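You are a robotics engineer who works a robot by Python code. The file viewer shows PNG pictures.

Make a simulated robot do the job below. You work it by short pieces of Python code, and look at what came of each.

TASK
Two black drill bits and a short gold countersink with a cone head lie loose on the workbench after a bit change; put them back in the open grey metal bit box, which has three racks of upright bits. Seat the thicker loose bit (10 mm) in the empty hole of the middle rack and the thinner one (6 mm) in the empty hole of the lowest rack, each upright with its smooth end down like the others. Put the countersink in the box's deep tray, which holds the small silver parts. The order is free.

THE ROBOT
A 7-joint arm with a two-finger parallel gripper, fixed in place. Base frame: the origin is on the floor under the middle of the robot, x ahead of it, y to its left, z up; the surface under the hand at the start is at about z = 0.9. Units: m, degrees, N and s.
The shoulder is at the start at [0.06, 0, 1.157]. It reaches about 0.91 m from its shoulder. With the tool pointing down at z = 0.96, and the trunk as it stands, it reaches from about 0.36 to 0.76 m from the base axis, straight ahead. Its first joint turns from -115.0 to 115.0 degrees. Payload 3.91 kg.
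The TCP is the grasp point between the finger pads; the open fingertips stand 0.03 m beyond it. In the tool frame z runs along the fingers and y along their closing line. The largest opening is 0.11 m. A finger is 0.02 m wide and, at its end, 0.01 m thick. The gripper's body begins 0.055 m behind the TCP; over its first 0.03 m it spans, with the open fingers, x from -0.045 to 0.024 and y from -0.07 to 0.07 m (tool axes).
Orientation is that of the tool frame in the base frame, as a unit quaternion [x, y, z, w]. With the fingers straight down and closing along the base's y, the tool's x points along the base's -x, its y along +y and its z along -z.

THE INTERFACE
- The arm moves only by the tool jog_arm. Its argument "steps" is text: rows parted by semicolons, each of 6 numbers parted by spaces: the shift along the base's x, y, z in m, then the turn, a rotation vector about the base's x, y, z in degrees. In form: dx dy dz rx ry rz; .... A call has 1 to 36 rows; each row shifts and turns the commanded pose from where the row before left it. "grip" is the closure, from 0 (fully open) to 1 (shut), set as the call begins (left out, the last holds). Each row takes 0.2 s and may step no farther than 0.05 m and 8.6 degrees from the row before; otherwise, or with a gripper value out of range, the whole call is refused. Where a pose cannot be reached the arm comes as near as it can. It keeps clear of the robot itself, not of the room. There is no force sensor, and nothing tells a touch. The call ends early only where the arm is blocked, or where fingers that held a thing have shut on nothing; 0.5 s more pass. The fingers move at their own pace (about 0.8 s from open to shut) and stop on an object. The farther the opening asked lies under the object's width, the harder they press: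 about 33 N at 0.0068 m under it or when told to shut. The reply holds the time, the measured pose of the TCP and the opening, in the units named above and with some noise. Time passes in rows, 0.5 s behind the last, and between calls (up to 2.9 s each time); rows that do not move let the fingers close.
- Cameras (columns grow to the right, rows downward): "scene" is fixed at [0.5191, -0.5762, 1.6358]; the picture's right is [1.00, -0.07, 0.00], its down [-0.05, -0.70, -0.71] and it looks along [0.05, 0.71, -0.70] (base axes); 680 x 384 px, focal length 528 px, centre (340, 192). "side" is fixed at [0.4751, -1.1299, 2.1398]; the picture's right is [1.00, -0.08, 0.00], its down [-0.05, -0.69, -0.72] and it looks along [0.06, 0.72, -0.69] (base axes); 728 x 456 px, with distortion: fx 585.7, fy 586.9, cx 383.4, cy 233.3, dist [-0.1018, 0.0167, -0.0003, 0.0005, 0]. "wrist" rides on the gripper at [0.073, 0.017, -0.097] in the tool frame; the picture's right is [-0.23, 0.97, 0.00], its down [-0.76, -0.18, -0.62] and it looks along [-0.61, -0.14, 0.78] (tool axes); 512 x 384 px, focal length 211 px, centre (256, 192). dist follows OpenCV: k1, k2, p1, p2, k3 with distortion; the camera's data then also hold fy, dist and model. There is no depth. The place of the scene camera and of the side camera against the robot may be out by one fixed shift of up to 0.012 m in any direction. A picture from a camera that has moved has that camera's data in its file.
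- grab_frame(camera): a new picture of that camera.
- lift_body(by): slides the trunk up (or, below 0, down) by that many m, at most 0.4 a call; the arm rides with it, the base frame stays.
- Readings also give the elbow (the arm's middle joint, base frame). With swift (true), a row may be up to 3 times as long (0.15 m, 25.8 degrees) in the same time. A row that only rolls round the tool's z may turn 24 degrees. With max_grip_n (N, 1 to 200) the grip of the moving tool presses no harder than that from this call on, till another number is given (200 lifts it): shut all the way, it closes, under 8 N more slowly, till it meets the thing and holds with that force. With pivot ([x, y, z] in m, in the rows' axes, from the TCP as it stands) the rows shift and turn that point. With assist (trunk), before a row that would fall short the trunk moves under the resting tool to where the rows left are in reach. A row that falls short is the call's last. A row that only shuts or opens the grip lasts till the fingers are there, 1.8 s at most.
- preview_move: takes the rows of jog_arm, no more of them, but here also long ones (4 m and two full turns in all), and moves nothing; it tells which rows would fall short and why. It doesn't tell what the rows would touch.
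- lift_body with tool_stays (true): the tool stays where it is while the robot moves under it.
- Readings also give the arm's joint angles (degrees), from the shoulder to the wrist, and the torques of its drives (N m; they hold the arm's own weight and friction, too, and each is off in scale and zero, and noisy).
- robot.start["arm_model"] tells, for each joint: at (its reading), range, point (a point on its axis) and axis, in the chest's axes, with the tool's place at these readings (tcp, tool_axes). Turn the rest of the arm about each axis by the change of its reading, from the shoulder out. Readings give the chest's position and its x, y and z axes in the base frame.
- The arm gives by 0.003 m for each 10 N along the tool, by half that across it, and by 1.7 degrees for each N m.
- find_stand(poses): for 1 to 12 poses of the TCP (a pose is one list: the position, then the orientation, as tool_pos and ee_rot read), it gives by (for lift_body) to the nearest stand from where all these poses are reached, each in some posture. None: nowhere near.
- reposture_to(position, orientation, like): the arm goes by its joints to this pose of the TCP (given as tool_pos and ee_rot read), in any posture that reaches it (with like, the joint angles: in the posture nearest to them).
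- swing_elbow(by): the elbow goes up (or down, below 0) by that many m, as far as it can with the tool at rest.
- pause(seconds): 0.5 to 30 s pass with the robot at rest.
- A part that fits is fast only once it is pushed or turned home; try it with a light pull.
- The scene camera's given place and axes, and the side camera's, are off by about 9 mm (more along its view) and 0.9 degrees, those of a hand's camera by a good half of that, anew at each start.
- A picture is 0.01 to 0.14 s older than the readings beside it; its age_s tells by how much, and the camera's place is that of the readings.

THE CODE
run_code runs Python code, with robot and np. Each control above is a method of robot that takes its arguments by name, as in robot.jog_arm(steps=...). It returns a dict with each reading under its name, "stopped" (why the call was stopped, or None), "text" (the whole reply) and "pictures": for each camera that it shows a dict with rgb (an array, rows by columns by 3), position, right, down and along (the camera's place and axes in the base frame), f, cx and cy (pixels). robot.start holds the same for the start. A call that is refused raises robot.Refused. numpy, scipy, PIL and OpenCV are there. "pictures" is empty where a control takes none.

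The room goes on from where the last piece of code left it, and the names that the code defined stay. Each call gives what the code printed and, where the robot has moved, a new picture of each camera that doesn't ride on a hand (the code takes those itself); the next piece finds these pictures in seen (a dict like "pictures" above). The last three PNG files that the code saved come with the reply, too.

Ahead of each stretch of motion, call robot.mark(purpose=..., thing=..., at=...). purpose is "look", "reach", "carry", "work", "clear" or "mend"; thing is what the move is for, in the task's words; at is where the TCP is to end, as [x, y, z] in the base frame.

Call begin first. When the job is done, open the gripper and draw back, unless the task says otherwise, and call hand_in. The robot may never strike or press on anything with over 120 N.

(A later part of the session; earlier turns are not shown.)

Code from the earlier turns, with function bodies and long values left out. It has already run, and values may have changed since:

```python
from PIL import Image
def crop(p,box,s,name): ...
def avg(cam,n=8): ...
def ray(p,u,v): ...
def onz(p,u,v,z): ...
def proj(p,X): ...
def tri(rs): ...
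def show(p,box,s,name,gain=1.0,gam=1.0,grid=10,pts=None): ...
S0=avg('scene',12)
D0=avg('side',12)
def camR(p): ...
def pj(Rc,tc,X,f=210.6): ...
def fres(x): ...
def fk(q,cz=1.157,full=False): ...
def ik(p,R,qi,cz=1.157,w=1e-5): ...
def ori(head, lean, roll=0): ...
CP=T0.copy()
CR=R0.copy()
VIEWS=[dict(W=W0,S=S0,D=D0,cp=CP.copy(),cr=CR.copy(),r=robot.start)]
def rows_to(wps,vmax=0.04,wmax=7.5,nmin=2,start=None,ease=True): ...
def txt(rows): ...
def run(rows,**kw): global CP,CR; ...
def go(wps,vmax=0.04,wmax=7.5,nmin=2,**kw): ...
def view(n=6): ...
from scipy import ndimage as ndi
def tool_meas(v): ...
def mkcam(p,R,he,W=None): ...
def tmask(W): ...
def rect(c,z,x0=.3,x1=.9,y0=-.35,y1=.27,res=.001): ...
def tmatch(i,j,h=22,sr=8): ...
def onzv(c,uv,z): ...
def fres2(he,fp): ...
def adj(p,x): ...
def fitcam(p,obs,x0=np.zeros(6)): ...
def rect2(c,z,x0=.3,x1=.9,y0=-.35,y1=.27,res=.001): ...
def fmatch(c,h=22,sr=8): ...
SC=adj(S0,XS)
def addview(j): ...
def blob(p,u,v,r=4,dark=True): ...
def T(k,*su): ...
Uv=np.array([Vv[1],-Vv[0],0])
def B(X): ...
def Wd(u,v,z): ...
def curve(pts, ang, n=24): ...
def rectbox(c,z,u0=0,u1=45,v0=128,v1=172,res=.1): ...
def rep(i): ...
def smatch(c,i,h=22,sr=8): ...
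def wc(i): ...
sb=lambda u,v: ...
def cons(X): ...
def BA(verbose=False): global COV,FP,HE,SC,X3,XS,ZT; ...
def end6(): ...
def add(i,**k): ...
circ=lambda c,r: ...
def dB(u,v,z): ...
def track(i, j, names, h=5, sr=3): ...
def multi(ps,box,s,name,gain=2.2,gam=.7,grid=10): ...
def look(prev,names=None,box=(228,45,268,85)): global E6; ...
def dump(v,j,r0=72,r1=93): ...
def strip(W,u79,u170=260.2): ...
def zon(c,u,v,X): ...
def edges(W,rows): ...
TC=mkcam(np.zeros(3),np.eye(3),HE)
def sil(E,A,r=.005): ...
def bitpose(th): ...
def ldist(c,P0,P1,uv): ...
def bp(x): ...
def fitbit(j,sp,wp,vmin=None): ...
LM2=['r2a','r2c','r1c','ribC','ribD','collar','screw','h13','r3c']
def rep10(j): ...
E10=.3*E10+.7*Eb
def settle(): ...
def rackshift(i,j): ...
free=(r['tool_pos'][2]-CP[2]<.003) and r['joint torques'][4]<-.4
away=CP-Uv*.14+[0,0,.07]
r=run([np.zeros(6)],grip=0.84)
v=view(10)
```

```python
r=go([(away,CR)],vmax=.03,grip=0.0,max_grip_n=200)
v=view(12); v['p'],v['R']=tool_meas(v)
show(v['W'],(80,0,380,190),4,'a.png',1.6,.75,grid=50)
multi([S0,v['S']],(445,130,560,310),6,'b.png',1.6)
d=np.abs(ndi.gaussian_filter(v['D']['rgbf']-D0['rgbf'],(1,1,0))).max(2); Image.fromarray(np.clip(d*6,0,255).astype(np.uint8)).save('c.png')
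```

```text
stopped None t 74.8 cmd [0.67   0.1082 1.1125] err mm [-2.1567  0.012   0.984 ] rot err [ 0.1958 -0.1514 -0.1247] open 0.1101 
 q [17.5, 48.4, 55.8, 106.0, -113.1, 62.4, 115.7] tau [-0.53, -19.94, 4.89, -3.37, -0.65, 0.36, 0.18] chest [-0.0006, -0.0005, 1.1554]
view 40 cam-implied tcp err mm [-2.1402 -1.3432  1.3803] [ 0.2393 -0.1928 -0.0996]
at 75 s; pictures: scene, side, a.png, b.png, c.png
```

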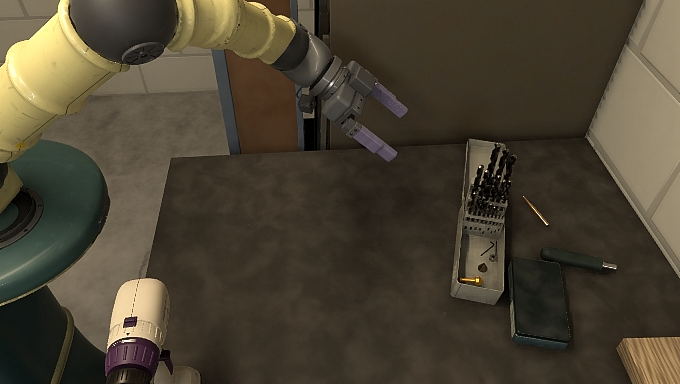

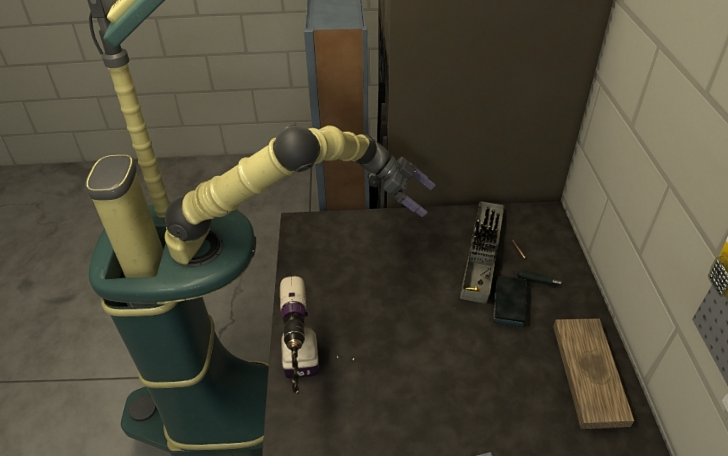

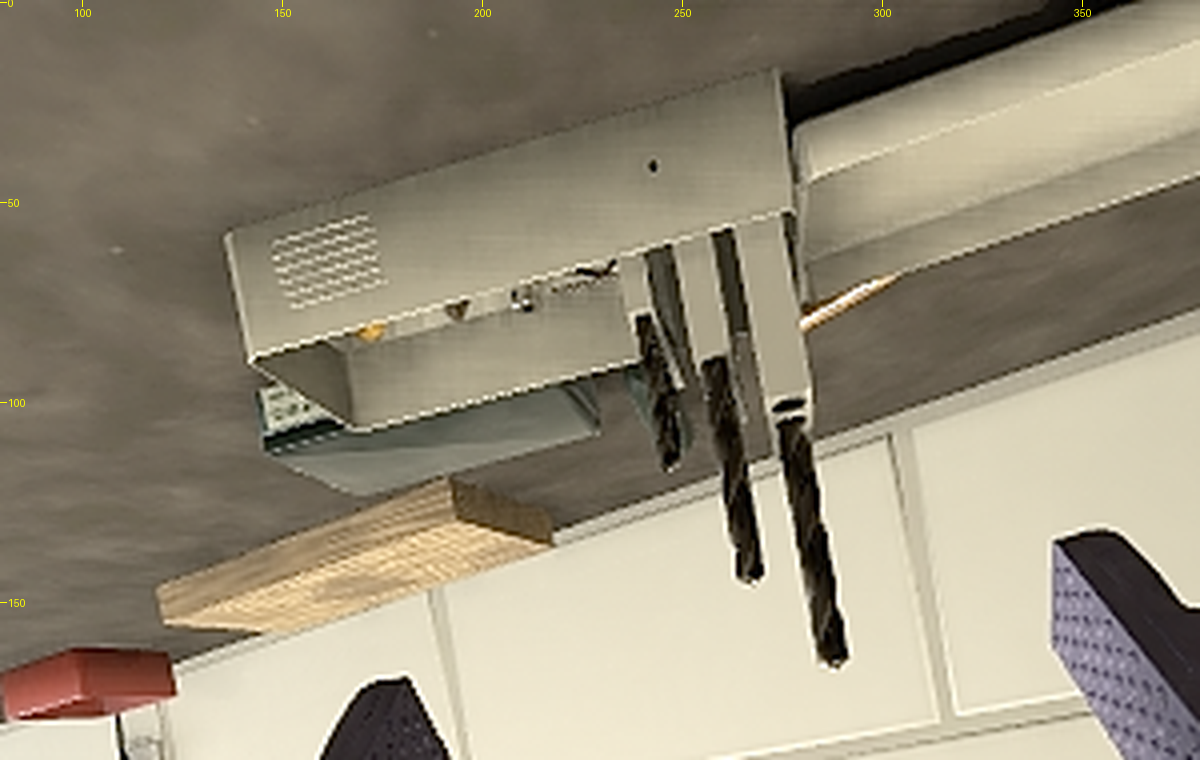

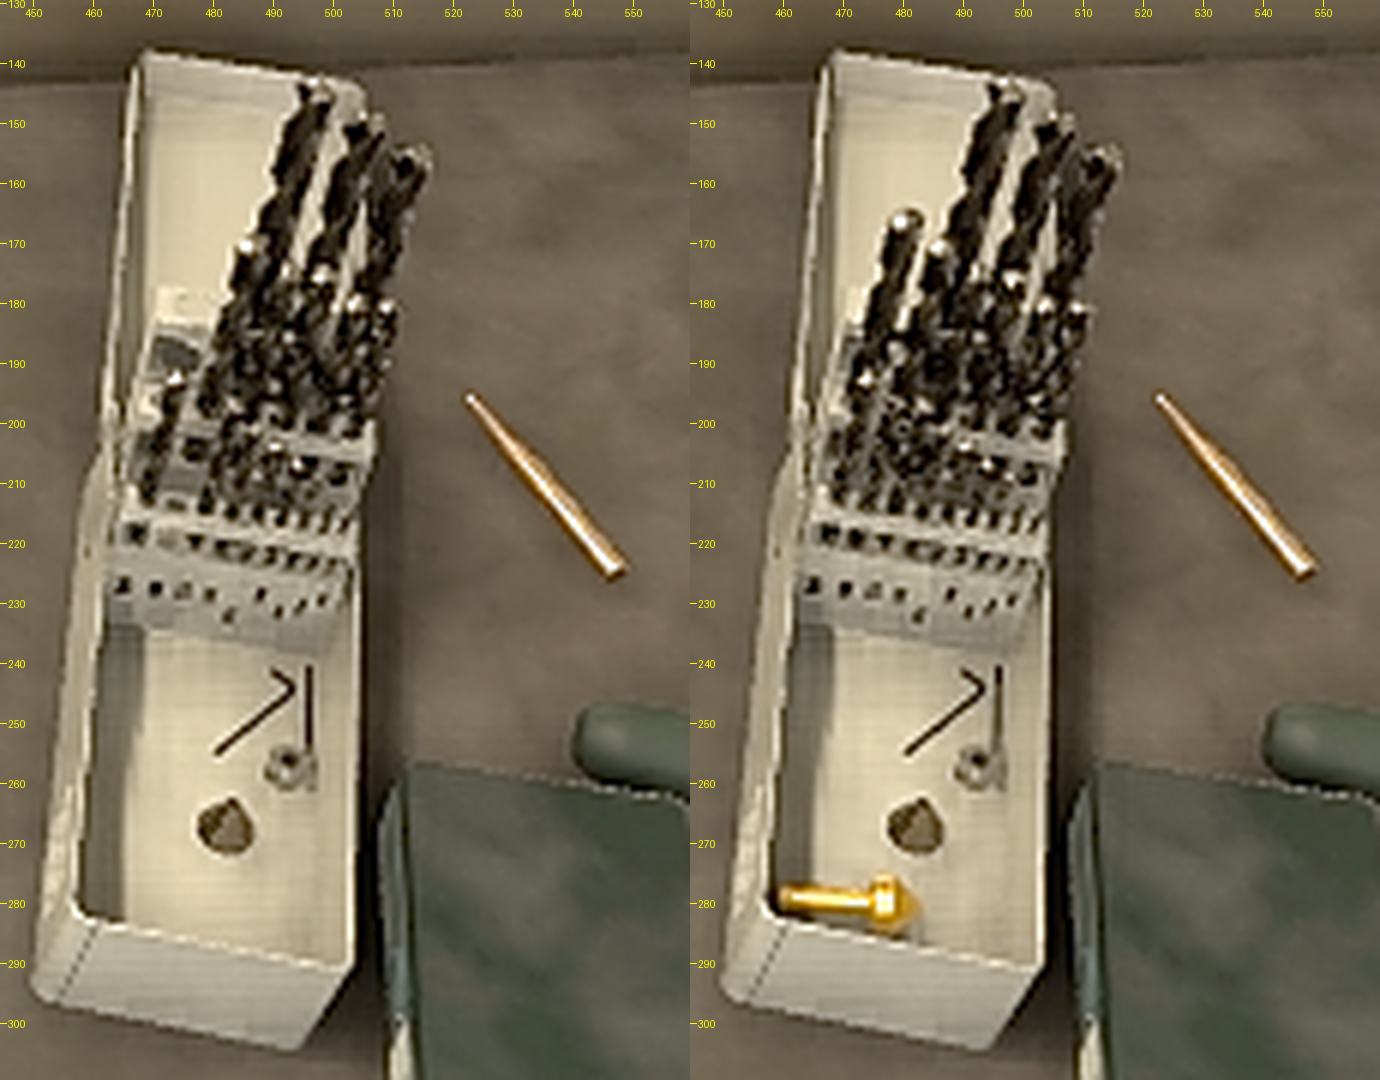

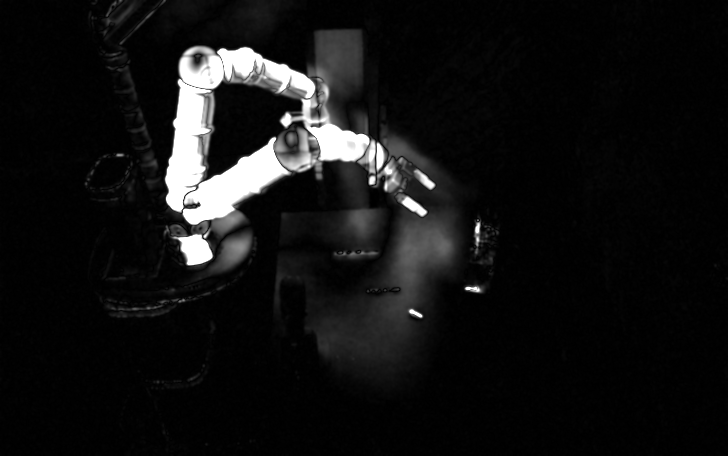

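Request:
hand_in()

```text
Handed in.
```

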